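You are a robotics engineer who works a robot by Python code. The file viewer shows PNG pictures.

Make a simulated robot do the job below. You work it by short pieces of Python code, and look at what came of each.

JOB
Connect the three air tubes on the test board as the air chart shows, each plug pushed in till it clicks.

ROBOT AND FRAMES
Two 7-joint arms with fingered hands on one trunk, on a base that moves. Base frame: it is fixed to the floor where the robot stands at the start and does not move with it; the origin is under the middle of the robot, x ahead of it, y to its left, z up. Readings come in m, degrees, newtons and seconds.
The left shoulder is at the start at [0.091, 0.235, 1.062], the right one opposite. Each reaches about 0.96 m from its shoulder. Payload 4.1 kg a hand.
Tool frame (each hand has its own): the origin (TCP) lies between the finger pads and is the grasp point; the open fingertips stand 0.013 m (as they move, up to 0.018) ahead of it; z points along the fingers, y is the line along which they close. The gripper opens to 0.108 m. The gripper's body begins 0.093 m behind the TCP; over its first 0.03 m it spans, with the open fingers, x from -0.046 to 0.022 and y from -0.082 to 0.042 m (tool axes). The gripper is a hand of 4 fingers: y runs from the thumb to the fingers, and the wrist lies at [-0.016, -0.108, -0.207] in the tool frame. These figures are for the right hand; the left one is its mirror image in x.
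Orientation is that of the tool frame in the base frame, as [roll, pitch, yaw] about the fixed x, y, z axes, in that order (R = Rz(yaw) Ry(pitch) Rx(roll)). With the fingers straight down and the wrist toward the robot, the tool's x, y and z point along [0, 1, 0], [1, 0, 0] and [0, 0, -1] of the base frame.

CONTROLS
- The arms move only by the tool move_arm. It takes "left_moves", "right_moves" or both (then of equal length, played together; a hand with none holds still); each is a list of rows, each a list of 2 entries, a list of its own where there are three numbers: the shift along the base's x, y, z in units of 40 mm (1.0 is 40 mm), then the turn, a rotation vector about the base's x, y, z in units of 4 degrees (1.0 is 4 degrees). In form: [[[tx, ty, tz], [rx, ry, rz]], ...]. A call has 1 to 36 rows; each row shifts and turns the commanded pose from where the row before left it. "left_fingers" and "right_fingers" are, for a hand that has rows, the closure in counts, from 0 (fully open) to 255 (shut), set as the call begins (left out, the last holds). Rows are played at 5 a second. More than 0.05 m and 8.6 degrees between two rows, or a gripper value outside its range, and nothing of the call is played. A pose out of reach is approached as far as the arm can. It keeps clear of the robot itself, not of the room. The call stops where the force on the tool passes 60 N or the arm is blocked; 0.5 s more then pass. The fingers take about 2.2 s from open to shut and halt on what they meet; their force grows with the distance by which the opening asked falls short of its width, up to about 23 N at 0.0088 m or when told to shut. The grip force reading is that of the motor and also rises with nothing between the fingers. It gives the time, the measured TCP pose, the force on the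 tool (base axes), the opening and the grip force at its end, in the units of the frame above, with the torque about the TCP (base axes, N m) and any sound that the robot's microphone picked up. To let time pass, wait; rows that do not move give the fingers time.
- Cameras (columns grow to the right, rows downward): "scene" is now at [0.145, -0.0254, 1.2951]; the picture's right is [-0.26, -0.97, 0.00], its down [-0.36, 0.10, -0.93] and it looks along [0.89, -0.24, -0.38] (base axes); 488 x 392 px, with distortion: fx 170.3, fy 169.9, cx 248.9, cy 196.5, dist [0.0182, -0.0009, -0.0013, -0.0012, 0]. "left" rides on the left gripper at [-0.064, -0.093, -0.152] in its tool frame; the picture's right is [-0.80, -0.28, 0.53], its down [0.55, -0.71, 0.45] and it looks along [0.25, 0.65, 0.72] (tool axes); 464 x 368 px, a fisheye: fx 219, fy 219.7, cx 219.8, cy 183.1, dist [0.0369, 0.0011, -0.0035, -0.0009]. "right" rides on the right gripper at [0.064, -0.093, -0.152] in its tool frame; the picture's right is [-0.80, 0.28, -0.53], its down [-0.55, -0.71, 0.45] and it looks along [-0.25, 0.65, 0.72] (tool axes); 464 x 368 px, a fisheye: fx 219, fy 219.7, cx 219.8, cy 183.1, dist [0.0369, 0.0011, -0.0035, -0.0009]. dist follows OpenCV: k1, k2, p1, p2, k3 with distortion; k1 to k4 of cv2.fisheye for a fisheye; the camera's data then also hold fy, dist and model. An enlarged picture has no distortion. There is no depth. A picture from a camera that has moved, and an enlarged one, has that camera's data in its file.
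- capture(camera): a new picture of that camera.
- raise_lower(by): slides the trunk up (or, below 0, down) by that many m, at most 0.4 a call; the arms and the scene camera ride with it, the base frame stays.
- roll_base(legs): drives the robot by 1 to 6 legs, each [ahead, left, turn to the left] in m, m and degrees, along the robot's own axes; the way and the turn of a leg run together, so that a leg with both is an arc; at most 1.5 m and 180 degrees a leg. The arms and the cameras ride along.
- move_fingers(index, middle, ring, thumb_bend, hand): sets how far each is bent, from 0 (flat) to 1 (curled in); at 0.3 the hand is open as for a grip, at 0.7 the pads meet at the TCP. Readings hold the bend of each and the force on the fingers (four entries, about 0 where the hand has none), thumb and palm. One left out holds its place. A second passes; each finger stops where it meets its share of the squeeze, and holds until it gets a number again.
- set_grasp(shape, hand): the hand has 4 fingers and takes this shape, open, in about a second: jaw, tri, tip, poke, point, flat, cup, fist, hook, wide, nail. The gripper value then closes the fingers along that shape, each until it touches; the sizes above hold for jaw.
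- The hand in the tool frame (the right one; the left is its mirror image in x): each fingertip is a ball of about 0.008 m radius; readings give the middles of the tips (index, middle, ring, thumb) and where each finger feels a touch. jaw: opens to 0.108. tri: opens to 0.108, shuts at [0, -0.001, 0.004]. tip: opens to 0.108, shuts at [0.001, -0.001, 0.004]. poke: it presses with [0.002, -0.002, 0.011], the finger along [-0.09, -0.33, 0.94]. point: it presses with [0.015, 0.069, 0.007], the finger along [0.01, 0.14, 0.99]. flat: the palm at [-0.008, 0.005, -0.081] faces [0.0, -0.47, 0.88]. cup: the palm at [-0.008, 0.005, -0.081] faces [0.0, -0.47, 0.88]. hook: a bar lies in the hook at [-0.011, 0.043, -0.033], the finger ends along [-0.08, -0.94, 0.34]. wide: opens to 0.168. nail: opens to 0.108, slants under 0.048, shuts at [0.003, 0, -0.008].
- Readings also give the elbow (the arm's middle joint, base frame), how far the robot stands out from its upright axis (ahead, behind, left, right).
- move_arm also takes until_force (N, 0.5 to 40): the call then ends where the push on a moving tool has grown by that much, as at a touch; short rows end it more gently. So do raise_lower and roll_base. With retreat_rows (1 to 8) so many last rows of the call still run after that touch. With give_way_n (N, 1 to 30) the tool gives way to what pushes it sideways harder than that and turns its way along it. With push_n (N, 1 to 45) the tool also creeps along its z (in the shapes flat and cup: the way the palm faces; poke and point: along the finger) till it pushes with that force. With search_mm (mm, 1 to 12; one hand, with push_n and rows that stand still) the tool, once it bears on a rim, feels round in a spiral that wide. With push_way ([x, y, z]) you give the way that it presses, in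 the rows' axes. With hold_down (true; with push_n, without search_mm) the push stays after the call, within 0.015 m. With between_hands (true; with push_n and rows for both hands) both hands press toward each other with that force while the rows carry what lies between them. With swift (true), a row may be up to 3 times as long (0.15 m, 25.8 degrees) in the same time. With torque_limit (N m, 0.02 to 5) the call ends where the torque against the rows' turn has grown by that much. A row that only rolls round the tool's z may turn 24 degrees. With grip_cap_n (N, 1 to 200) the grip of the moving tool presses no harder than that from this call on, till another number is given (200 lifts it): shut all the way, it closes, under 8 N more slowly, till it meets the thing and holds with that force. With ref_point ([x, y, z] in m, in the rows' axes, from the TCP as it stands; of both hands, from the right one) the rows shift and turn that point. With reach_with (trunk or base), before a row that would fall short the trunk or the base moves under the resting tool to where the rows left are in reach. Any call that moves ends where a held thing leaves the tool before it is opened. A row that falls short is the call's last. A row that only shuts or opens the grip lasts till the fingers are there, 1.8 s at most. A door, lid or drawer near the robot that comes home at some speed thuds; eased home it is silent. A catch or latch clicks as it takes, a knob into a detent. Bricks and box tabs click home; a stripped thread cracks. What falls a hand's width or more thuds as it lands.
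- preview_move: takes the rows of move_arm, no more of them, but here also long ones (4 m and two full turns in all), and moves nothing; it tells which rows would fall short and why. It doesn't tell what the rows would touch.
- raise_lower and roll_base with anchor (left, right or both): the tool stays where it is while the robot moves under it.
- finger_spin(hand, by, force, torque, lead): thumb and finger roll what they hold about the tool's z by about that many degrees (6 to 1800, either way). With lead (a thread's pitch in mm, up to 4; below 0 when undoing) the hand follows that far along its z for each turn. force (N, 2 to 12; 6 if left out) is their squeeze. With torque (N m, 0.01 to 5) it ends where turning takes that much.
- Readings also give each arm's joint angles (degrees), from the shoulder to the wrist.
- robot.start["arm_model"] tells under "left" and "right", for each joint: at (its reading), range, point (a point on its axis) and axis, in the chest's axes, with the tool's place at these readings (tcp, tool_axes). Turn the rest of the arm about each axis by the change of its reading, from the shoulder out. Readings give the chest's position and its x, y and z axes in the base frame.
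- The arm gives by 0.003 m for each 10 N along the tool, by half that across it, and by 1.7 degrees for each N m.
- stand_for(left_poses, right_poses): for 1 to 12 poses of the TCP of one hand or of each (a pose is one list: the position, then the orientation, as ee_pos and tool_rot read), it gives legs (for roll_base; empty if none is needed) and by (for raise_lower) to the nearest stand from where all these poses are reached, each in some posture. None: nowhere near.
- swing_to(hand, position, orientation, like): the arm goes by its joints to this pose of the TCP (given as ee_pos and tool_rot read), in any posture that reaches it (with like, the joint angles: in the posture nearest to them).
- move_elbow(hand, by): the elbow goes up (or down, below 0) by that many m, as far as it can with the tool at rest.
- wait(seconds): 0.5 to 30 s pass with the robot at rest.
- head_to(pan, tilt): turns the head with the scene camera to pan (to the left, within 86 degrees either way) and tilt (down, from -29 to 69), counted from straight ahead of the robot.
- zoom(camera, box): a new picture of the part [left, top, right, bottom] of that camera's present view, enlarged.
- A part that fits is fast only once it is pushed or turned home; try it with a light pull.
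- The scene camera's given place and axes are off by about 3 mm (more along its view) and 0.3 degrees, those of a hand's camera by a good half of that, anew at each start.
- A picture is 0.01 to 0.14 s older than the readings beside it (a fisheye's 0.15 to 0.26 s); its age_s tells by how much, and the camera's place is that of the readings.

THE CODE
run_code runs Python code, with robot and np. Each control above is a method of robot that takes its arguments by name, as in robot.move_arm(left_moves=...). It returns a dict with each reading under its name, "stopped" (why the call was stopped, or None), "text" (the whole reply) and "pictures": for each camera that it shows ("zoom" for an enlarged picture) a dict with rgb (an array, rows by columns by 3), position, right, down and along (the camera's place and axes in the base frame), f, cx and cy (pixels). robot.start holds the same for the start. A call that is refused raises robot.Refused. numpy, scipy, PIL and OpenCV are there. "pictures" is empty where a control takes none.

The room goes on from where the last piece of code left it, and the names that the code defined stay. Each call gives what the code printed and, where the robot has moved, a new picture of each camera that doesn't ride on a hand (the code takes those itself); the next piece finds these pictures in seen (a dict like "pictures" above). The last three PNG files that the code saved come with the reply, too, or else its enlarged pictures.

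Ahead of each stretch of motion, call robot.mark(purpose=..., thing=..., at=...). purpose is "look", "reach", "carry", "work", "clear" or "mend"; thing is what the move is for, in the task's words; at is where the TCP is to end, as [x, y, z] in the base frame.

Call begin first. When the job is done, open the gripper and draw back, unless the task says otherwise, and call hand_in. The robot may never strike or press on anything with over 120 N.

Request:
begin()

```text
The code runs in /workdir/runs/start0.
t: 0.0
left_ee_pos: [0.6752, 0.1697, 1.0311]
left_tool_rot: [-179.9, -0.1, 90.0]
left_wrist_force: [-0.4, -0.6, 0.3]
left_ft_torque: [-0.04, 0.0, -0.03]
left_gripper_width: 0.1077
left_grip_force: 0.0
left_shape: jaw
left_bend: [0.3, 0.3, 0.3, 0.3]
left_finger forces: [0.0, 0.1, 0.1, 0.0, 0.1, 0.0]
left_fingertips: [[-0.0095, 0.0612, 0.0038], [0.01, 0.0621, 0.0048], [0.0278, 0.0617, 0.0004], [0.0066, -0.0618, 0.0015]]
left_joint angles: [72.7, 48.0, -37.1, 111.4, 58.3, -105.6, 62.1]
left_elbow: [0.4234, 0.4278, 1.0441]
right_ee_pos: [0.5753, -0.3723, 1.1251]
right_tool_rot: [-180.0, -0.1, 90.1]
right_wrist_force: [0.1, 0.5, -0.7]
right_ft_torque: [0.02, -0.03, 0.03]
right_gripper_width: 0.1076
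right_grip_force: 0.1
right_shape: jaw
right_bend: [0.3, 0.3, 0.3, 0.3]
right_finger forces: [0.1, 0.0, 0.0, 0.0, 0.0, 0.1]
right_fingertips: [[0.0085, 0.0608, 0.004], [-0.0095, 0.0619, 0.0043], [-0.0274, 0.0623, 0.0007], [-0.0067, -0.0612, 0.0015]]
right_joint angles: [75.2, 84.3, -31.5, 93.7, -94.6, 94.6, -152.5]
right_elbow: [0.2554, -0.5683, 1.1507]
trunk travel left (down, up): [-0.554, 0.386]
robot x, y, heading: [-0.0001, -0.0, 0.2]
stands out: [0.758, 0.289, 0.508, 0.644]
chest position: [0.0046, -0.0005, 1.0471]
chest axes: [[1.0, 0.0, -0.0042], [0.0, 1.0, 0.0009], [0.0042, -0.0009, 1.0]]
head pan, tilt: [-15.1, 21.9]
at 0 s; pictures: scene
```

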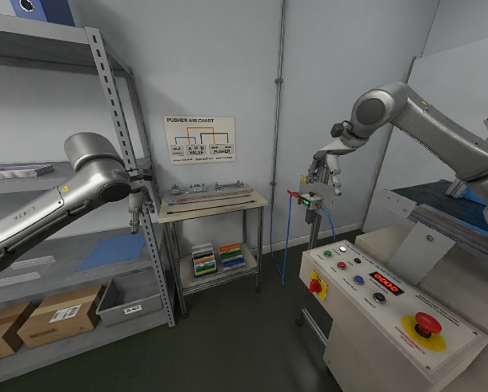

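```python
import cv2, os
from PIL import Image
print(os.getcwd())
print(robot.start.keys())
s=robot.start['pictures']['scene']
print({k:(v if k!='rgb' else v.shape) for k,v in s.items()})
def save(p,name):
    Image.fromarray(p['rgb']).save(name)
z1=robot.zoom(camera='scene',box=[155,105,245,175]); save(z1['pictures']['zoom'],'chart.png')
z2=robot.zoom(camera='scene',box=[150,160,275,240]); save(z2['pictures']['zoom'],'board.png')
z3=robot.zoom(camera='scene',box=[265,160,365,260]); save(z3['pictures']['zoom'],'side.png')
print(z2['text'])
print({k:(v if k!='rgb' else v.shape) for k,v in z2['pictures']['zoom'].items()})
```

```text
/workdir/runs/start0
dict_keys(['stopped', 'text', 't', 'left_ee_pos', 'left_tool_rot', 'left_wrist_force', 'left_ft_torque', 'left_gripper_width', 'left_grip_force', 'left_shape', 'left_bend', 'left_finger forces', 'left_fingertips', 'left_joint angles', 'left_elbow', 'right_ee_pos', 'right_tool_rot', 'right_wrist_force', 'right_ft_torque', 'right_gripper_width', 'right_grip_force', 'right_shape', 'right_bend', 'right_finger forces', 'right_fingertips', 'right_joint angles', 'right_elbow', 'trunk travel left (down, up)', 'robot x, y, heading', 'stands out', 'chest position', 'chest axes', 'head pan, tilt', 'pictures', 'arm_model'])
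{'position': array([ 0.145 , -0.0254,  1.2951]), 'right': array([-2.606e-01, -9.654e-01,  2.000e-04]), 'down': array([-0.3641,  0.0981, -0.9262]), 'along': array([ 0.8942, -0.2415, -0.3771]), 'f': 170.3, 'cx': 248.9, 'cy': 196.5, 'fy': 169.9, 'dist': array([ 0.0182, -0.0009, -0.0013, -0.0012,  0.    ]), 'model': 'radial', 'age_s': 0.034, 'rgb': (392, 488, 3)}
3.93 times; it has an f, cx and cy of its own
{'position': array([ 0.145 , -0.0254,  1.2951]), 'right': array([-2.606e-01, -9.654e-01,  2.000e-04]), 'down': array([-0.3641,  0.0981, -0.9262]), 'along': array([ 0.8942, -0.2415, -0.3771]), 'f': 669.0, 'cx': 385.3, 'cy': 181.9, 'age_s': 0.034, 'rgb': (392, 488, 3)}
at 0 s; pictures: chart.png, board.png, side.png
```

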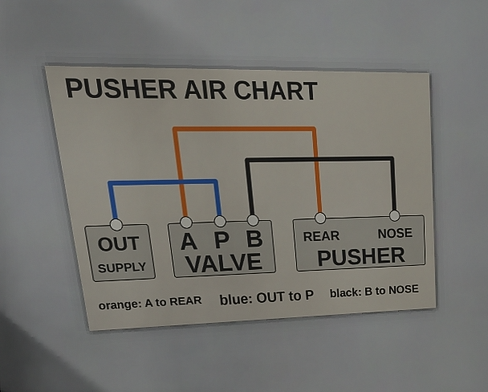

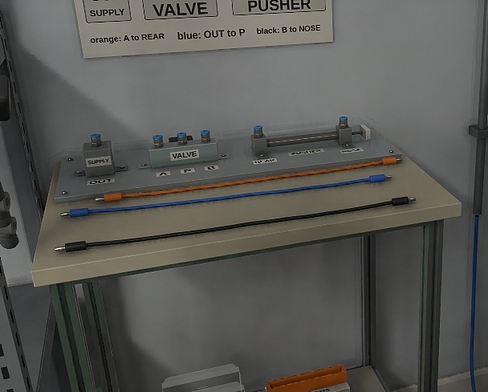

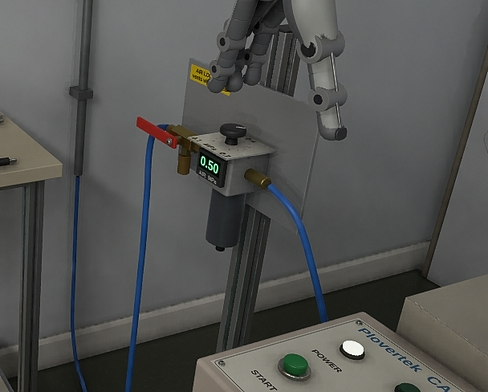

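```python
def zoom(cam,box,name=None,scale=2):
    p=robot.zoom(camera=cam,box=box)['pictures']['zoom']
    if name:
        im=p['rgb']
        if scale!=1: im=cv2.resize(im,None,fx=scale,fy=scale,interpolation=cv2.INTER_CUBIC)
        Image.fromarray(im).save(name)
    return p
za=zoom('scene',[155,180,215,228],'a.png')
zb=zoom('scene',[205,175,265,223],'b.png')
zc=zoom('scene',[0,100,488,392],'c.png')
print(robot.start['arm_model'])
```

```text
{'left': {'at': [72.71, 47.97, -37.1, 111.37, 58.28, -105.62, 62.09], 'range': [[-66.0, 170.0], [-23.0, 147.0], [-147.0, 147.0], [2.0, 144.0], [-164.0, 164.0], [-115.0, 115.0], [-172.0, 172.0]], 'point': [[0.0656, 0.1666, 0.0004], [0.0863, 0.2357, 0.0151], [0.1806, 0.3005, 0.0047], [0.4173, 0.4299, -0.0039], [0.468, 0.3487, 0.0507], [0.5573, 0.1883, 0.1954], [0.5908, 0.1882, 0.1517]], 'axis': [[0.0012, -0.9556, -0.2946], [0.2934, -0.2813, 0.9137], [-0.8207, -0.5643, 0.0897], [0.2141, -0.4493, -0.8674], [-0.1943, 0.8506, -0.4886], [-0.7018, -0.4685, -0.5366], [-0.6077, 0.0007, 0.7942]], 'slides': [False, False, False, False, False, False, False], 'tcp': [0.6671, 0.1719, -0.0107], 'tool_axes': [[0.0, 1.0, -0.0008], [1.0, 0.0, 0.0074], [0.0074, -0.0008, -1.0]]}, 'right': {'at': [75.24, 84.3, -31.5, 93.73, -94.61, 94.55, -152.54], 'range': [[-66.0, 170.0], [-23.0, 147.0], [-147.0, 147.0], [2.0, 144.0], [-164.0, 164.0], [-115.0, 115.0], [-172.0, 172.0]], 'point': [[0.0656, -0.1647, 0.0007], [0.0866, -0.2335, 0.0164], [0.1297, -0.3379, 0.037], [0.2518, -0.5689, 0.1046], [0.3341, -0.5481, 0.1749], [0.457, -0.3869, 0.2913], [0.4904, -0.3869, 0.2476]], 'axis': [[-0.0012, -0.9551, 0.2964], [-0.2509, -0.2866, -0.9246], [0.3754, -0.9092, 0.18], [-0.6297, -0.1077, 0.7693], [0.6542, 0.4605, 0.6], [-0.3669, 0.8869, -0.2806], [0.6073, -0.0002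, -0.7945]], 'slides': [False, False, False, False, False, False, False], 'tcp': [0.5667, -0.3708, 0.0851], 'tool_axes': [[-0.0007, 1.0, -0.0007], [1.0, 0.0007, 0.0069], [0.0069, -0.0007, -1.0]]}}
at 0 s; pictures: a.png, b.png, c.png
```

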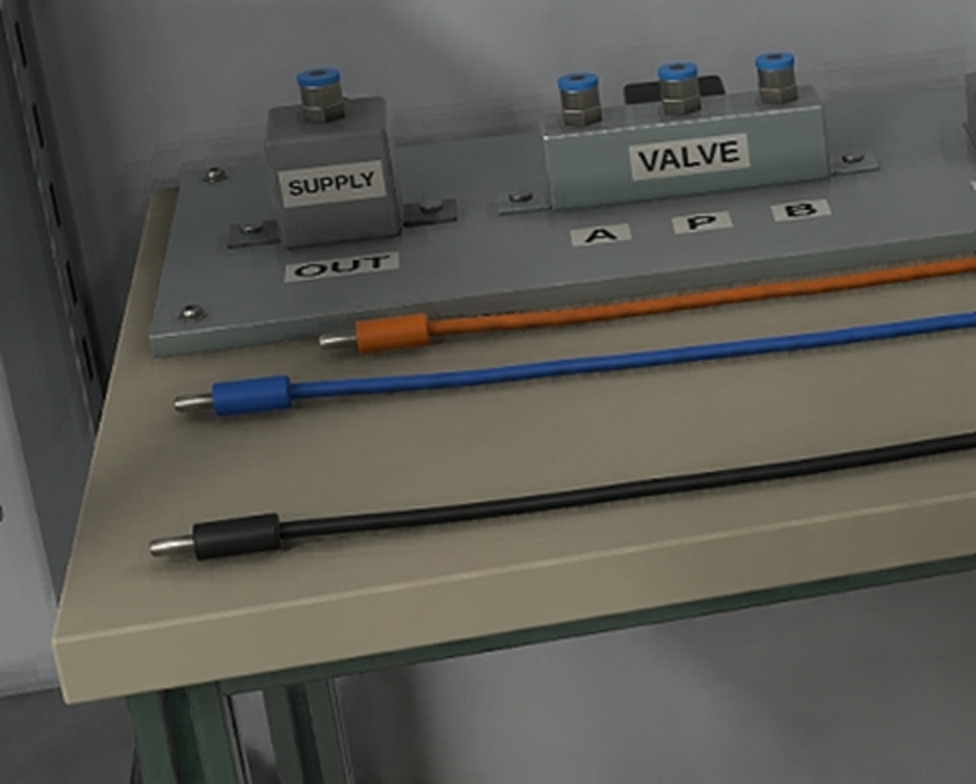

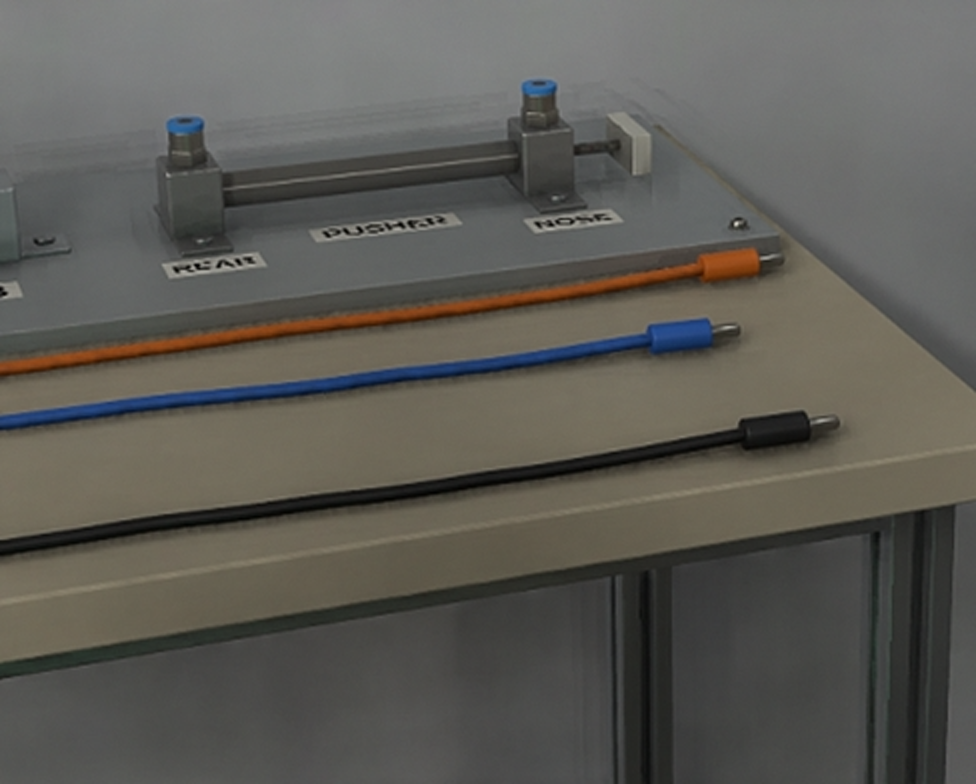

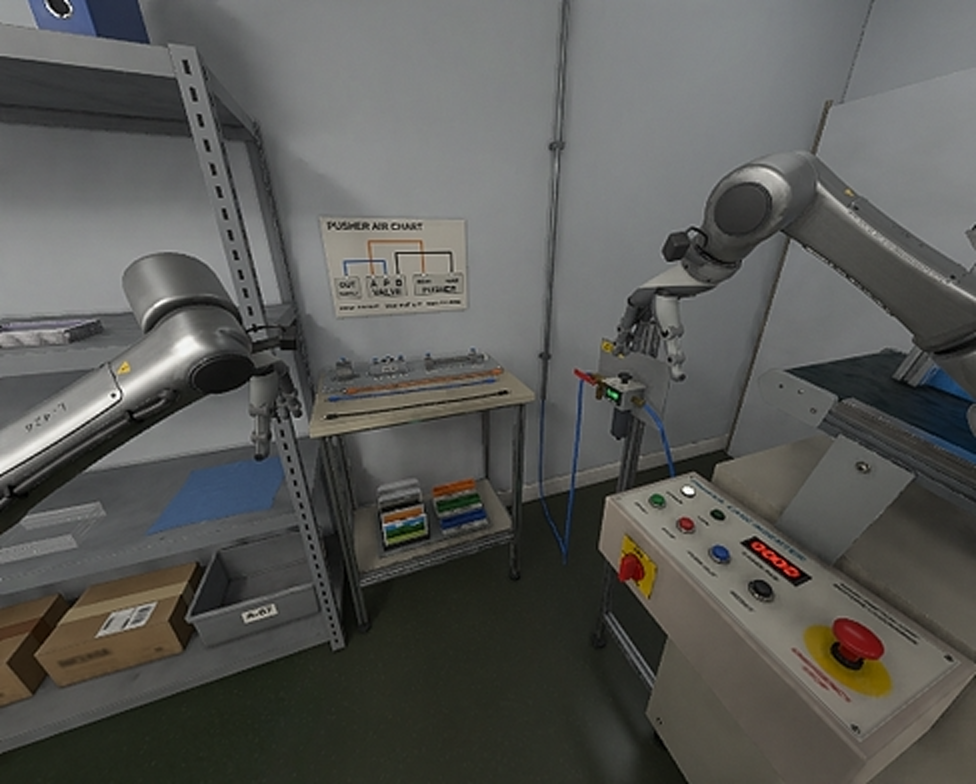

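```python
def cap(cam,name=None,scale=2):
    p=robot.capture(camera=cam)['pictures'][cam]
    if name:
        im=cv2.resize(p['rgb'],None,fx=scale,fy=scale,interpolation=cv2.INTER_CUBIC)
        Image.fromarray(im).save(name)
    return p
L0=cap('left','a.png'); R0=cap('right','b.png'); S0=cap('scene','c.png')
for p in (L0,R0): print({k:(v if k!='rgb' else v.shape) for k,v in p.items()})
```

```text
{'position': array([0.5834, 0.1059, 1.1829]), 'right': array([-0.284 , -0.7967, -0.5336]), 'down': array([-0.7052,  0.5505, -0.4468]), 'along': array([ 0.6498,  0.2493, -0.7181]), 'f': 219.0, 'cx': 219.8, 'cy': 183.1, 'fy': 219.7, 'dist': array([ 0.0369,  0.0011, -0.0035, -0.0009]), 'model': 'fisheye', 'age_s': 0.193, 'rgb': (368, 464, 3)}
{'position': array([ 0.4836, -0.3093,  1.2778]), 'right': array([ 0.2848, -0.798 ,  0.5313]), 'down': array([-0.7049, -0.5498, -0.4481]), 'along': array([ 0.6496, -0.2469, -0.7191]), 'f': 219.0, 'cx': 219.8, 'cy': 183.1, 'fy': 219.7, 'dist': array([ 0.0369,  0.0011, -0.0035, -0.0009]), 'model': 'fisheye', 'age_s': 0.169, 'rgb': (368, 464, 3)}
at 0 s; pictures: a.png, b.png, c.png
```

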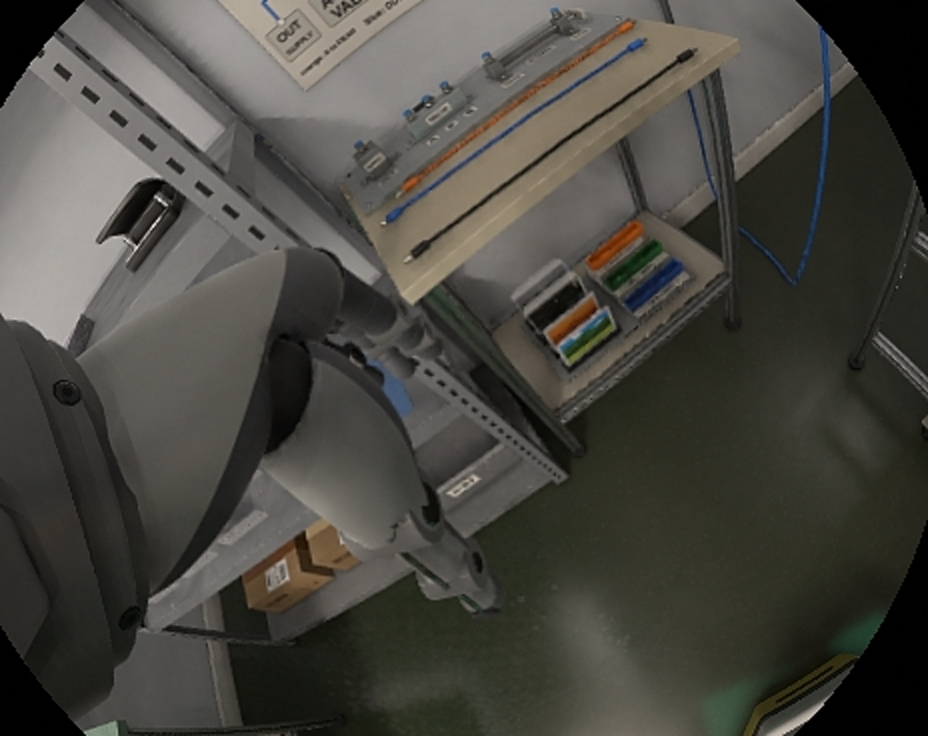

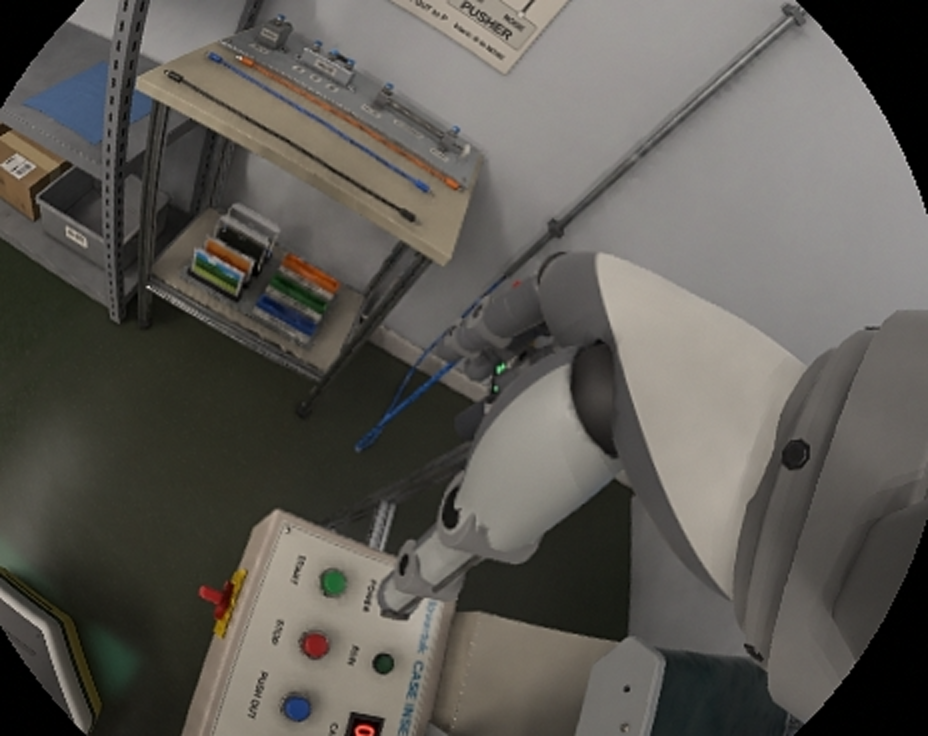

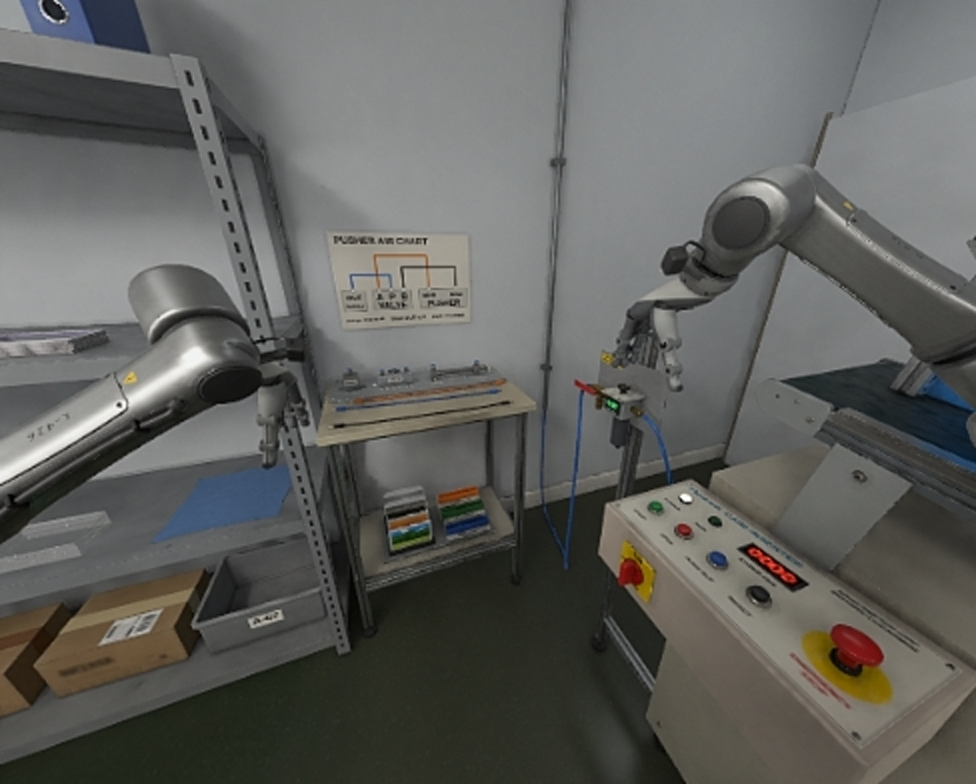

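```python
def ray(p,u,v):
    f=p['f']; fy=p.get('fy',f)
    x=(u-p['cx'])/f; y=(v-p['cy'])/fy
    m=p.get('model')
    if m=='fisheye':
        K=np.array([[f,0,p['cx']],[0,fy,p['cy']],[0,0,1.]])
        thd=np.hypot(x,y); k=p['dist']; th=thd
        for i in range(20):
            th=thd/(1+k[0]*th**2+k[1]*th**4+k[2]*th**6+k[3]*th**8)
        d=np.array([np.sin(th)*x/thd,np.sin(th)*y/thd,np.cos(th)])
    elif m=='radial':
        K=np.array([[f,0,p['cx']],[0,fy,p['cy']],[0,0,1.]])
        q=cv2.undistortPoints(np.array([[[u,v]]],float),K,np.array(p['dist']))[0,0]
        d=np.array([q[0],q[1],1.])
    else: d=np.array([x,y,1.])
    w=d[0]*np.array(p['right'])+d[1]*np.array(p['down'])+d[2]*np.array(p['along'])
    return np.array(p['position']),w/np.linalg.norm(w)
def proj(p,X):
    X=np.array(X,float)-p['position']
    c=np.array([X@p['right'],X@p['down'],X@p['along']])
    f=p['f']; fy=p.get('fy',f); m=p.get('model')
    if m=='fisheye':
        r=np.hypot(c[0],c[1]); th=np.arctan2(r,c[2]); k=p['dist']
        thd=th*(1+k[0]*th**2+k[1]*th**4+k[2]*th**6+k[3]*th**8)
        return np.array([p['cx']+f*thd*c[0]/r,p['cy']+fy*thd*c[1]/r])
    x,y=c[0]/c[2],c[1]/c[2]
    if m=='radial':
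        k1,k2,p1,p2,k3=p['dist']; r2=x*x+y*y; s=1+k1*r2+k2*r2*r2+k3*r2**3
        x,y=x*s+2*p1*x*y+p2*(r2+2*x*x), y*s+p1*(r2+2*y*y)+2*p2*x*y
    return np.array([p['cx']+f*x,p['cy']+fy*y])
def tri(obs):
    A=np.zeros((3,3)); b=np.zeros(3); rs=[]
    for p,u,v in obs:
        o,d=ray(p,u,v); M=np.eye(3)-np.outer(d,d); A+=M; b+=M@o; rs.append((o,d))
    X=np.linalg.solve(A,b)
    err=[np.linalg.norm((np.eye(3)-np.outer(d,d))@(X-o)) for o,d in rs]
    return X,np.round(np.array(err)*1000,1)
def onz(p,u,v,z):
    o,d=ray(p,u,v); return o+d*(z-o[2])/d[2]
np.set_printoptions(precision=4,suppress=True,linewidth=160)
La=zoom('left',[165,35,265,135],'a.png')
Lb=zoom('left',[235,0,355,80],'b.png')
Ra=zoom('right',[60,0,180,70],'c.png')
Rb=zoom('right',[160,30,260,130])
print({k:(v if k!='rgb' else v.shape) for k,v in La.items()})
```

```text
{'position': array([0.5834, 0.1059, 1.1829]), 'right': array([-0.284 , -0.7967, -0.5336]), 'down': array([-0.7052,  0.5505, -0.4468]), 'along': array([ 0.6498,  0.2493, -0.7181]), 'f': 803.3, 'cx': 253.3, 'cy': 642.1, 'age_s': 0.193, 'rgb': (464, 464, 3)}
at 0 s; pictures: a.png, b.png, c.png
```

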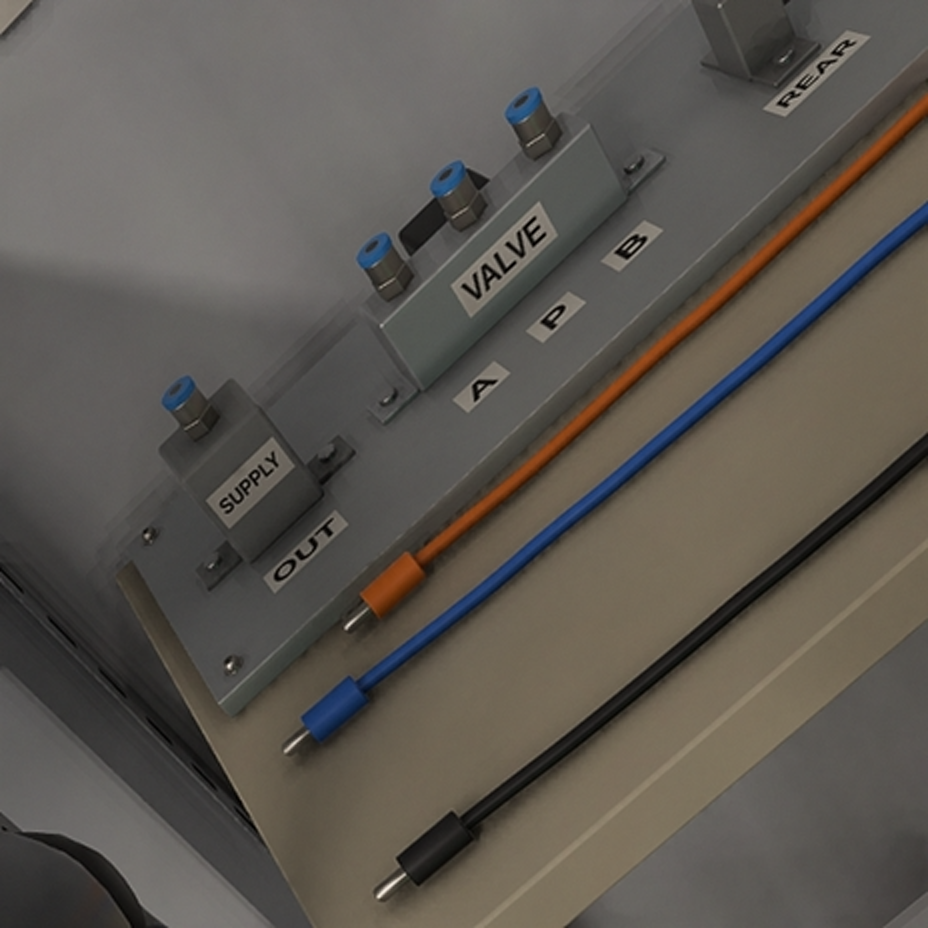

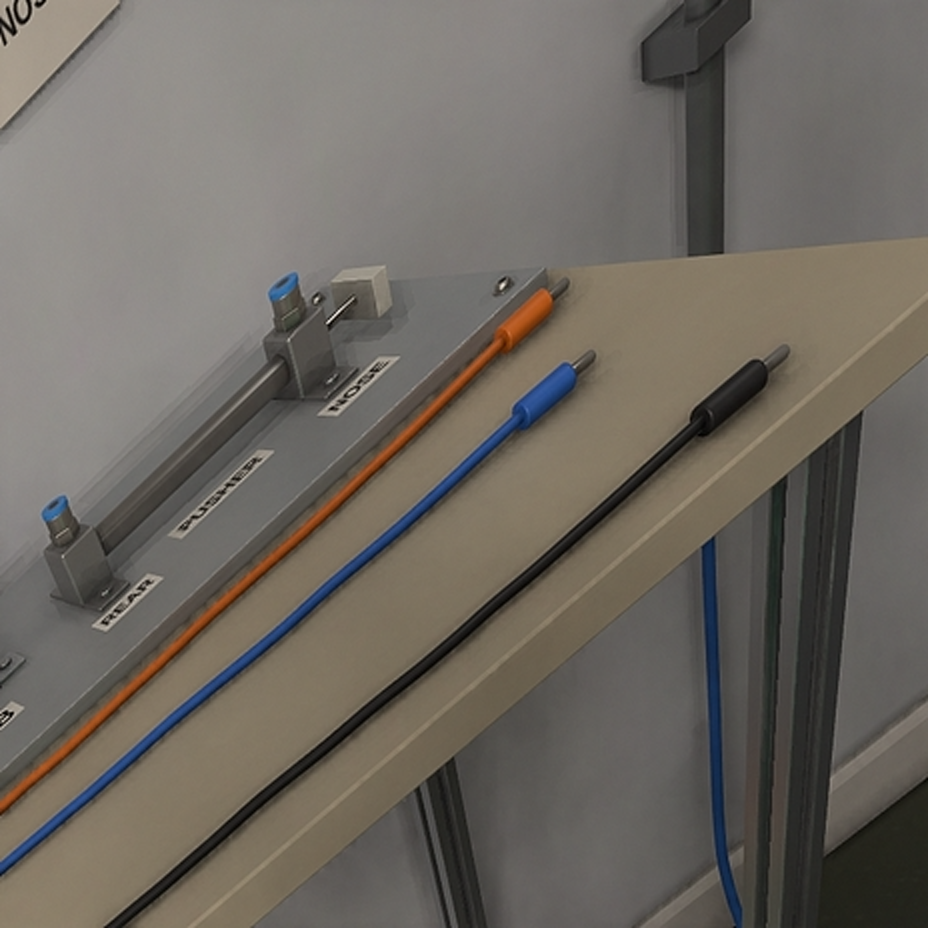

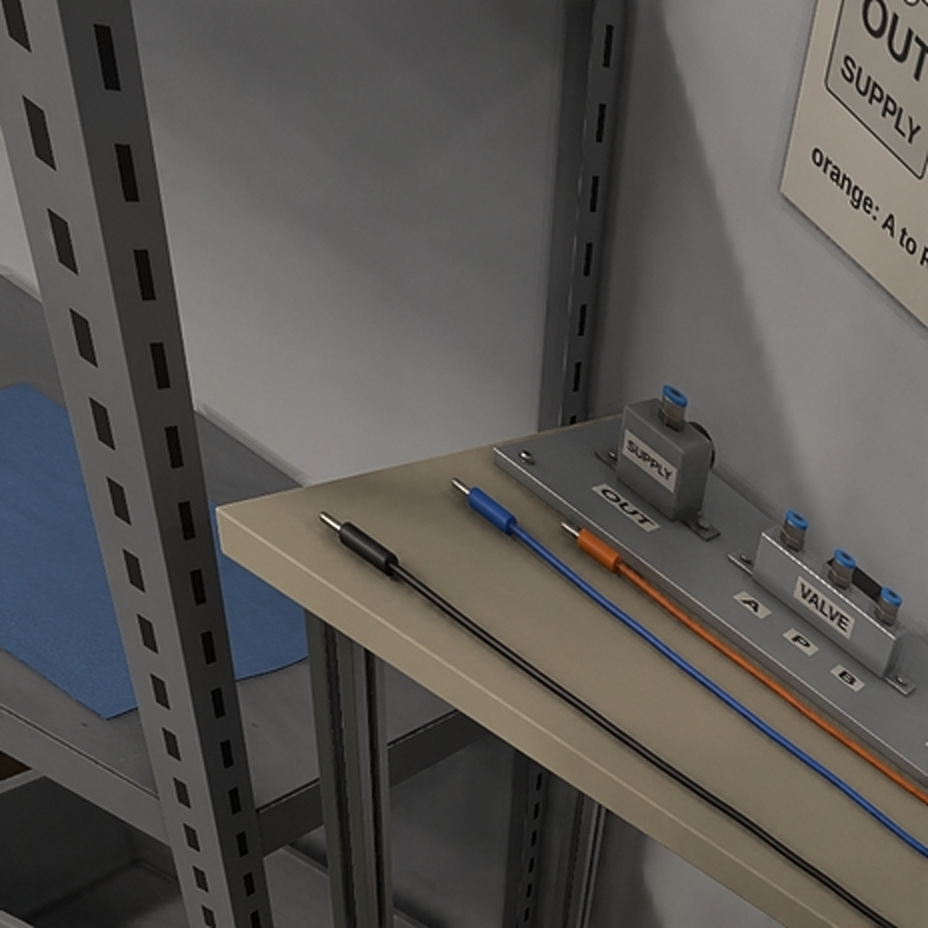

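```python
Image.fromarray(cv2.resize(Rb['rgb'],None,fx=2,fy=2,interpolation=cv2.INTER_CUBIC)).save('a.png')
def T(*obs):
    # pixel coords given in the 2x saved pictures
    return tri([(p,(u+.5)/2-.5,(v+.5)/2-.5) for p,u,v in obs])
print('OUT',T((za,319,75),(La,178,390),(Ra,674,393)))
print('A',T((za,578,81),(La,373,248),(Ra,797,518)))
print('P',T((za,678,71),(La,448,177),(Ra,845,557)))
print('B',T((za,775,60),(La,523,104),(Ra,891,595)))
print('REAR',T((zb,185,124),(Lb,54,505)))
print('NOSE',T((zb,539,86),(Lb,283,285)))
print('blackL tip',T((za,150,548),(La,377,896),(Ra,321,516)))
print('blackL front',T((za,196,542),(La,406,872),(Ra,343,531)))
print('blackL back',T((za,278,531),(La,464,826),(Ra,392,565)))
print('blueL tip',T((za,175,405),(La,285,751),(Ra,453,482)))
print('blueL back',T((za,289,393),(La,358,691),(Ra,511,524)))
print('orL tip',T((za,320,342),(La,345,628),(Ra,562,525)))
print('orL back',T((za,428,329),(La,417,565),(Ra,616,564)))
print('blackR tip',T((zb,839,421),(Lb,788,348)))
print('blueR tip',T((zb,740,329),(Lb,594,353)))
print('orR tip',T((zb,783,259),(Lb,568,282)))
print('table FL',T((za,54,639),(Ra,217,507)))
print('board FL top',T((za,152,340),(La,220,703),(Ra,496,448)))
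print('board FR top',T((zb,779,236),(Lb,546,268)))
```

```text
OUT (array([1.3469, 0.1764, 0.9319]), array([3.5, 3.3, 1. ]))
A (array([1.3618, 0.0758, 0.916 ]), array([3.9, 3.1, 1.1]))
P (array([1.3659, 0.0342, 0.9157]), array([4. , 2.9, 1.2]))
B (array([ 1.3702, -0.0071,  0.9156]), array([4.1, 2.8, 1.4]))
REAR (array([ 1.4168, -0.1108,  0.9021]), array([0.3, 0.3]))
NOSE (array([ 1.4284, -0.2833,  0.903 ]), array([0.6, 0.6]))
blackL tip (array([1.0633, 0.2063, 0.8579]), array([2.9, 3.3, 1.8]))
blackL front (array([1.0624, 0.1923, 0.8591]), array([3.5, 3.5, 1.4]))
blackL back (array([1.0678, 0.1673, 0.8567]), array([3.1, 2.8, 0.9]))
blueL tip (array([1.1833, 0.2179, 0.8583]), array([3.1, 3.6, 1.7]))
blueL back (array([1.1873, 0.1799, 0.8571]), array([4. , 3.4, 0.8]))
orL tip (array([1.23  , 0.1731, 0.8586]), array([3.2, 3.5, 2. ]))
orL back (array([1.2344, 0.1342, 0.858 ]), array([3.8, 3.3, 1.1]))
blackR tip (array([ 1.1157, -0.3394,  0.8489]), array([1.1, 1.1]))
blueR tip (array([ 1.225 , -0.3288,  0.8479]), array([0.9, 0.9]))
orR tip (array([ 1.3057, -0.3722,  0.8473]), array([1.1, 1.1]))
table FL (array([1.0139, 0.2241, 0.8534]), array([0.3, 0.3]))
board FL top (array([1.2489, 0.2369, 0.8601]), array([3.7, 3.4, 0.7]))
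board FR top (array([ 1.3318, -0.3779,  0.8493]), array([0.9, 0.9]))
at 0 s; pictures: a.png
```

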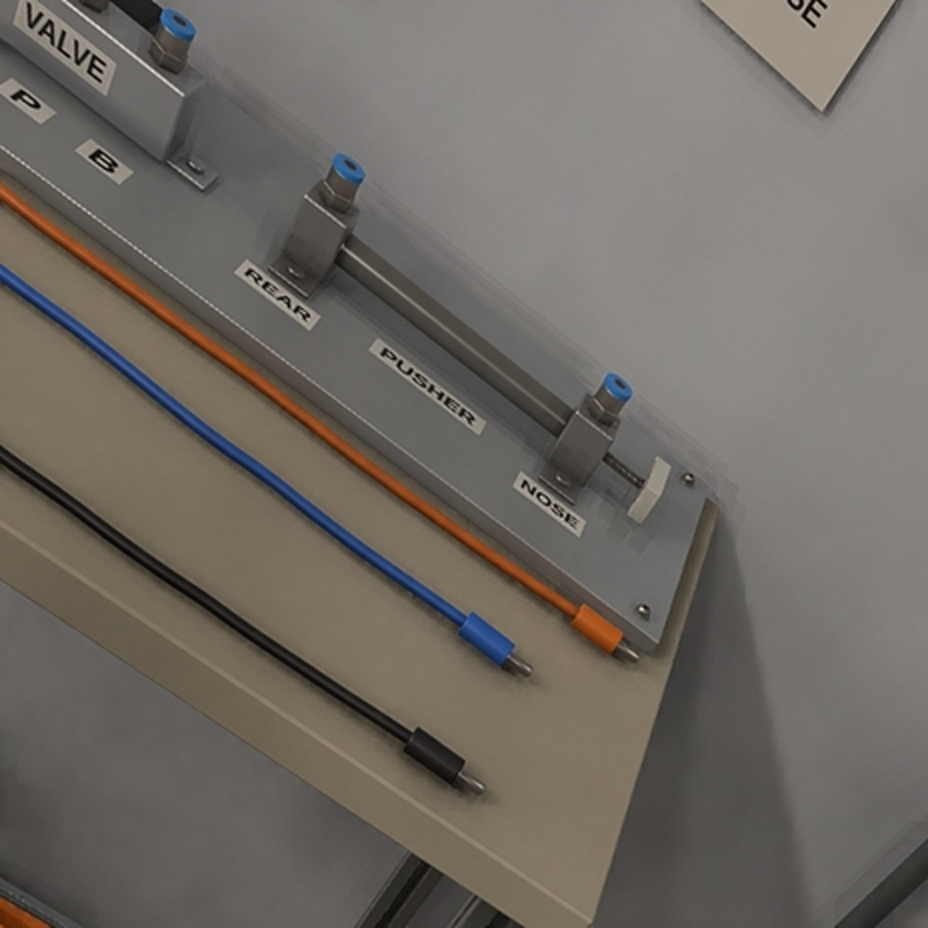

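```python
print('B',T((za,775,60),(La,523,104),(Rb,177,22)))
print('REAR',T((zb,185,124),(Lb,54,505),(Rb,348,165)))
print('NOSE',T((zb,539,86),(Lb,283,285),(Rb,618,384)))
print('blackR tip',T((zb,839,421),(Lb,788,348),(Rb,485,790)))
print('blueR tip',T((zb,740,329),(Lb,594,353),(Rb,531,672)))
print('orR tip',T((zb,783,259),(Lb,568,282),(Rb,638,658)))
print('board FR top',T((zb,779,236),(Lb,546,268),(Rb,658,641)))
print('table FR',T((S0,535,402),(L0,739,39),(R0,449,257)))
print('chart BL',T((S0,343,330),(L0,305,89)))
print('chart BR',T((S0,471,321),(R0,506,73)))
print('shelf post foot',T((S0,345,652),(L0,565,478),(R0,116,321)))
print('table foot FL',T((S0,368,633),(L0,578,452),(R0,143,325)))
print('table foot FR',T((S0,516,581),(L0,733,326),(R0,303,412)))
print('desk corner',T((S0,607,503),(R0,277,510)))
print('start btn',T((S0,656,507),(R0,333,582)))
print('main switch',T((S0,624,573),(R0,207,598)))
print('conv foot',T((S0,598,647),(L0,857,364)))
print('conduit clamp',T((S0,546,367),(R0,556,228)))
print('hose low',T((S0,567,569),(L0,795,283),(R0,358,449)))
for n,(u,v) in dict(deskfoot=(655,735),shelf2=(0,757)).items(): print(n,onz(S0,u/2,v/2,0.0))
```

```text
B (array([ 1.3702, -0.0071,  0.9156]), array([4.1, 2.9, 1.4]))
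REAR (array([ 1.3807, -0.1041,  0.9137]), array([4.3, 2.7, 1.7]))
NOSE (array([ 1.4006, -0.273 ,  0.9123]), array([4.7, 2.4, 2.6]))
blackR tip (array([ 1.1056, -0.3324,  0.855 ]), array([3.7, 1.8, 2.6]))
blueR tip (array([ 1.21  , -0.3204,  0.8555]), array([4.1, 1.9, 2.7]))
orR tip (array([ 1.2896, -0.3631,  0.8551]), array([4.2, 2.1, 3.1]))
board FR top (array([ 1.3133, -0.3678,  0.8577]), array([4.5, 2.1, 3.3]))
table FR (array([ 1.0793, -0.3979,  0.8544]), array([4.5, 3.9, 0.6]))
chart BL (array([1.4594, 0.1926, 1.048 ]), array([3.5, 3.5]))
chart BR (array([ 1.4906, -0.2761,  1.0529]), array([1.7, 1.7]))
shelf post foot (array([1.0309, 0.2908, 0.0004]), array([2.3, 2.9, 3. ]))
table foot FL (array([ 1.0867,  0.2226, -0.0175]), array([4.5, 4.6, 5.7]))
table foot FR (array([ 1.1479, -0.3736, -0.0176]), array([4.9, 6.4, 1.6]))
desk corner (array([ 0.5919, -0.3564,  0.8617]), array([1.9, 1.9]))
start btn (array([ 0.5547, -0.4335,  0.8658]), array([1.9, 1.9]))
main switch (array([ 0.4913, -0.3381,  0.8007]), array([1.3, 1.3]))
conv foot (array([ 0.8187, -0.577 , -0.0114]), array([1.2, 1.2]))
conduit clamp (array([ 1.5058, -0.6144,  0.8284]), array([1.7, 1.7]))
hose low (array([ 1.1007, -0.5821,  0.0519]), array([5.4, 2. , 6. ]))
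deskfoot [ 0.5595 -0.6092  0.    ]
shelf2 [1.0061 1.1479 0.    ]
at 0 s; pictures: none, as the robot has not moved
```

```python
for z in (0.15,0.25,0.3):
    print(z,[onz(L0,u/2,v/2,z) for u,v in [(857,657),(835,657),(765,700),(745,733)]],[onz(R0,u/2,v/2,z) for u,v in [(2,570),(70,620),(100,710)]])
z4=zoom('scene',[90,90,190,250],'a.png')
z5=zoom('scene',[280,220,488,392],'b.png')
z6=zoom('right',[0,230,160,368],'c.png')
```

```text
0.15 [array([ 0.2681, -0.1106,  0.15  ]), array([ 0.2982, -0.0698,  0.15  ]), array([0.2996, 0.0943, 0.15  ]), array([0.2534, 0.1575, 0.15  ])] [array([0.28  , 0.0643, 0.15  ]), array([ 0.2833, -0.1292,  0.15  ]), array([ 0.1333, -0.2746,  0.15  ])]
0.25 [array([ 0.2986, -0.0897,  0.25  ]), array([ 0.3258, -0.0528,  0.25  ]), array([0.3271, 0.0954, 0.25  ]), array([0.2854, 0.1525, 0.25  ])] [array([0.2981, 0.0312, 0.25  ]), array([ 0.301 , -0.1451,  0.25  ]), array([ 0.1644, -0.2776,  0.25  ])]
0.3 [array([ 0.3139, -0.0792,  0.3   ]), array([ 0.3396, -0.0443,  0.3   ]), array([0.3408, 0.096 , 0.3   ]), array([0.3013, 0.15  , 0.3   ])] [array([0.3071, 0.0146, 0.3   ]), array([ 0.3099, -0.1531,  0.3   ]), array([ 0.1799, -0.2792,  0.3   ])]
at 0 s; pictures: a.png, b.png, c.png
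```

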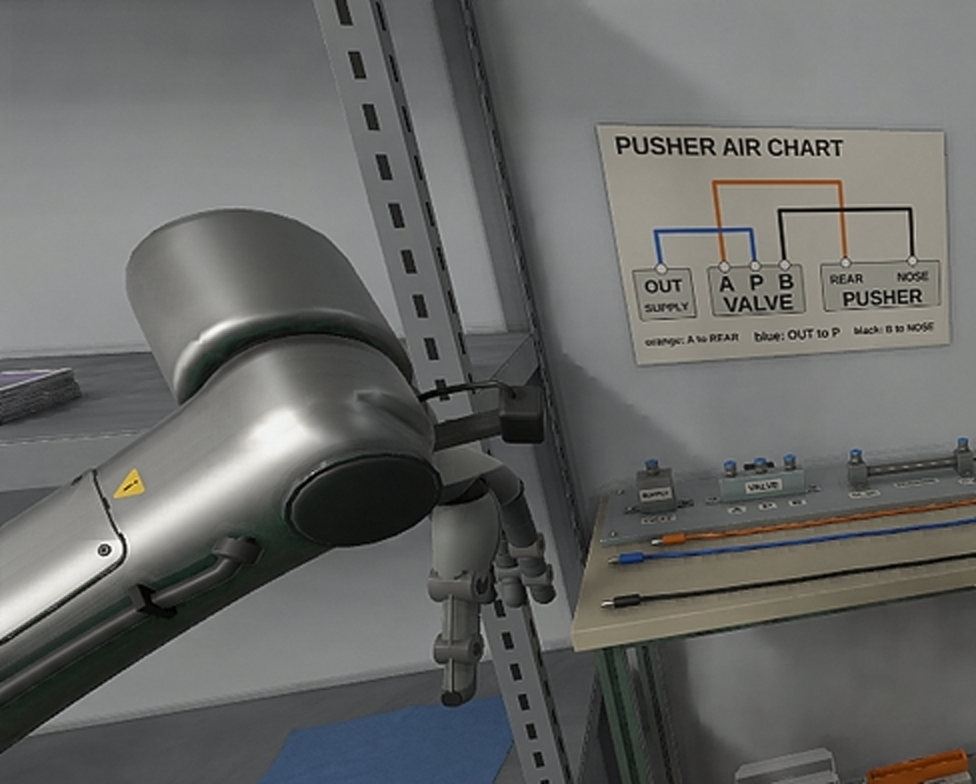

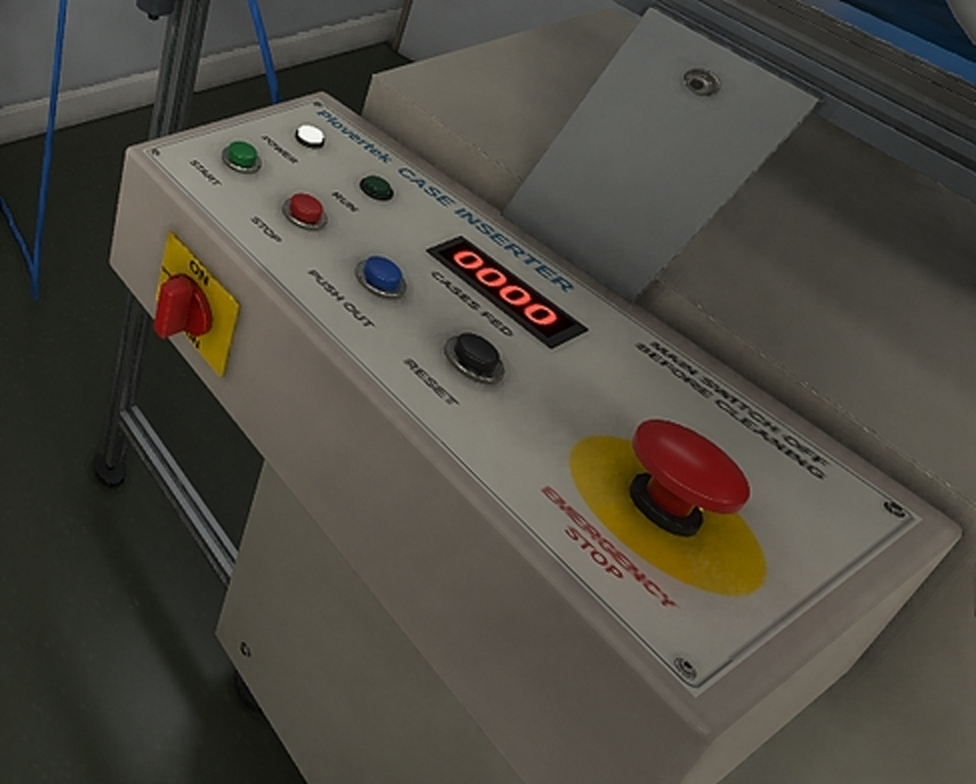

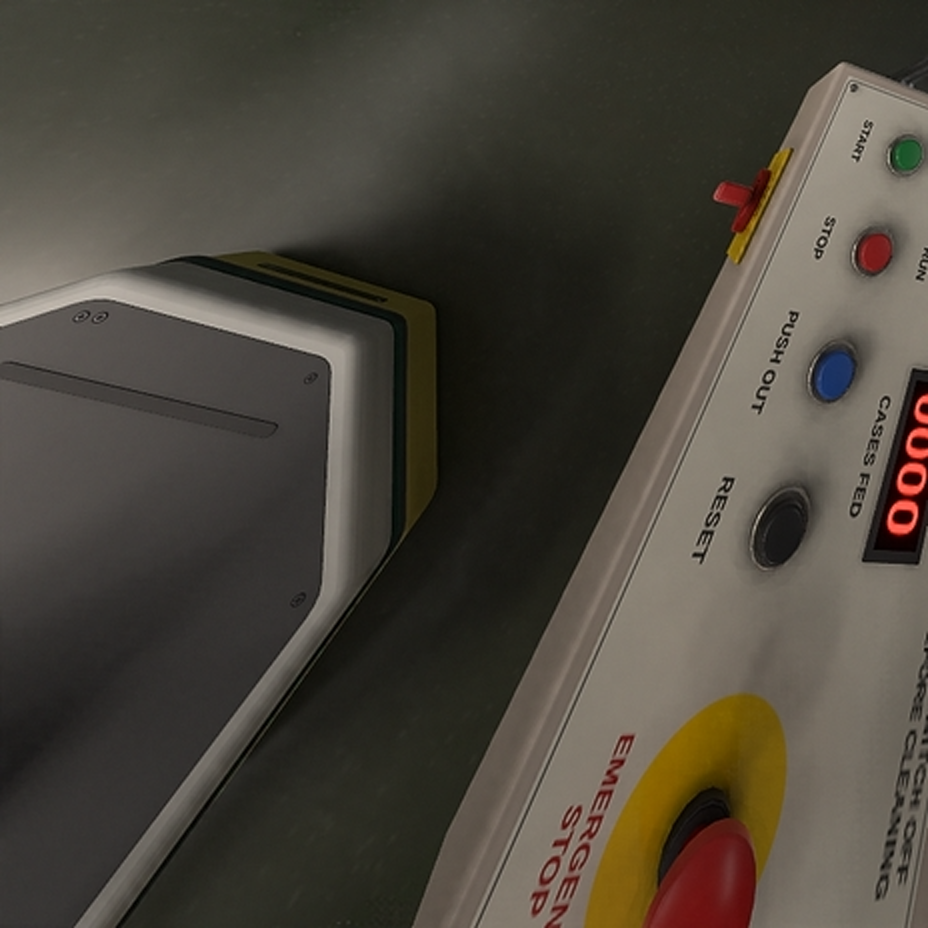

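```python
from scipy.spatial.transform import Rotation as Rot
from scipy.optimize import least_squares
AM=robot.start['arm_model']
def rv(v): return Rot.from_rotvec(v).as_matrix()
def fk_chest(h,q):
    m=AM[h]; R=np.eye(3); t=np.zeros(3); pts=[]; axs=[]
    for i in range(7):
        p=np.array(m['point'][i]); a=np.array(m['axis'][i]); a=a/np.linalg.norm(a)
        pts.append(R@p+t); axs.append(R@a)
        Ri=rv(a*np.radians(q[i]-m['at'][i]))
        t=R@(p-Ri@p)+t; R=R@Ri
    Tax=np.array(m['tool_axes']).T
    return R@np.array(m['tcp'])+t, R@Tax, np.array(pts), np.array(axs)
def chest_of(r): return np.array(r['chest position']),np.array(r['chest axes']).T
def fk(h,q,ch):
    c,C=ch; p,R,pts,axs=fk_chest(h,q)
    return c+C@p, C@R, pts@C.T+c, axs@C.T
def eul2R(e): return Rot.from_euler('xyz',e,degrees=True).as_matrix()
def R2eul(R): return Rot.from_matrix(R).as_euler('xyz',degrees=True)
st=robot.start
for h in ('left','right'):
    p,R,pts,axs=fk(h,st[h+'_joint angles'],chest_of(st))
    print(h,p,st[h+'_ee_pos'],R2eul(R)); print(pts)
# heights of things on the right
def at_xy(p,u,v,xy):
    o,d=ray(p,u,v); t=((np.array(xy)-o[:2])@d[:2])/(d[:2]@d[:2]); return o+t*d
print('pole top',at_xy(S0,650/2,335/2,(0.82,-0.577)))
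print('regulator',T((S0,611,405),(R0,500,369)))
print('lever',T((S0,578,384),(R0,515,286)))
print('conv corner',T((S0,762,383),(R0,630,640)))
print('estop',onz(S0,856/2,645/2,0.92),'desk near corner',onz(S0,857/2,760/2,0.86))
print('shelf level back corner',T((S0,303,316),(L0,240,122)))
print('post pts',[at_xy(S0,u/2,v/2,(1.03,0.29)) for u,v in [(198,57),(277,345),(349,650)]])
```

```text
left [0.6716 0.1715 1.0337] [0.6752, 0.1697, 1.0311] [179.812    0.0031  89.9917]
[[0.0702 0.1661 1.0474]
 [0.091  0.2352 1.062 ]
 [0.1852 0.3    1.0513]
 [0.4218 0.4296 1.0419]
 [0.4727 0.3483 1.0962]
 [0.5626 0.1878 1.2403]
 [0.5959 0.1877 1.1965]]
right [ 0.5716 -0.3716  1.1291] [0.5753, -0.3723, 1.1251] [179.9357  -0.0426  89.9652]
[[ 0.0702 -0.1652  1.0474]
 [ 0.0913 -0.234   1.0629]
 [ 0.1344 -0.3384  1.0832]
 [ 0.2568 -0.5695  1.15  ]
 [ 0.3395 -0.5489  1.2199]
 [ 0.463  -0.3879  1.3359]
 [ 0.4962 -0.3879  1.292 ]]
pole top [ 0.8192 -0.5779  1.1187]
regulator (array([ 0.8242, -0.4943,  0.9501]), array([5.9, 5.9]))
lever (array([ 0.9666, -0.4782,  0.9573]), array([5.5, 5.5]))
conv corner (array([ 0.5448, -0.5753,  1.0941]), array([7.3, 7.3]))
estop [ 0.2738 -0.4413  0.92  ] desk near corner [ 0.2236 -0.3892  0.86  ]
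shelf level back corner (array([1.6441, 0.3627, 1.0711]), array([8.2, 8.2]))
post pts [array([1.0364, 0.2707, 1.6046]), array([1.0376, 0.2669, 1.0959]), array([ 1.0351,  0.275 , -0.0026])]
at 0 s; pictures: none, as the robot has not moved
```

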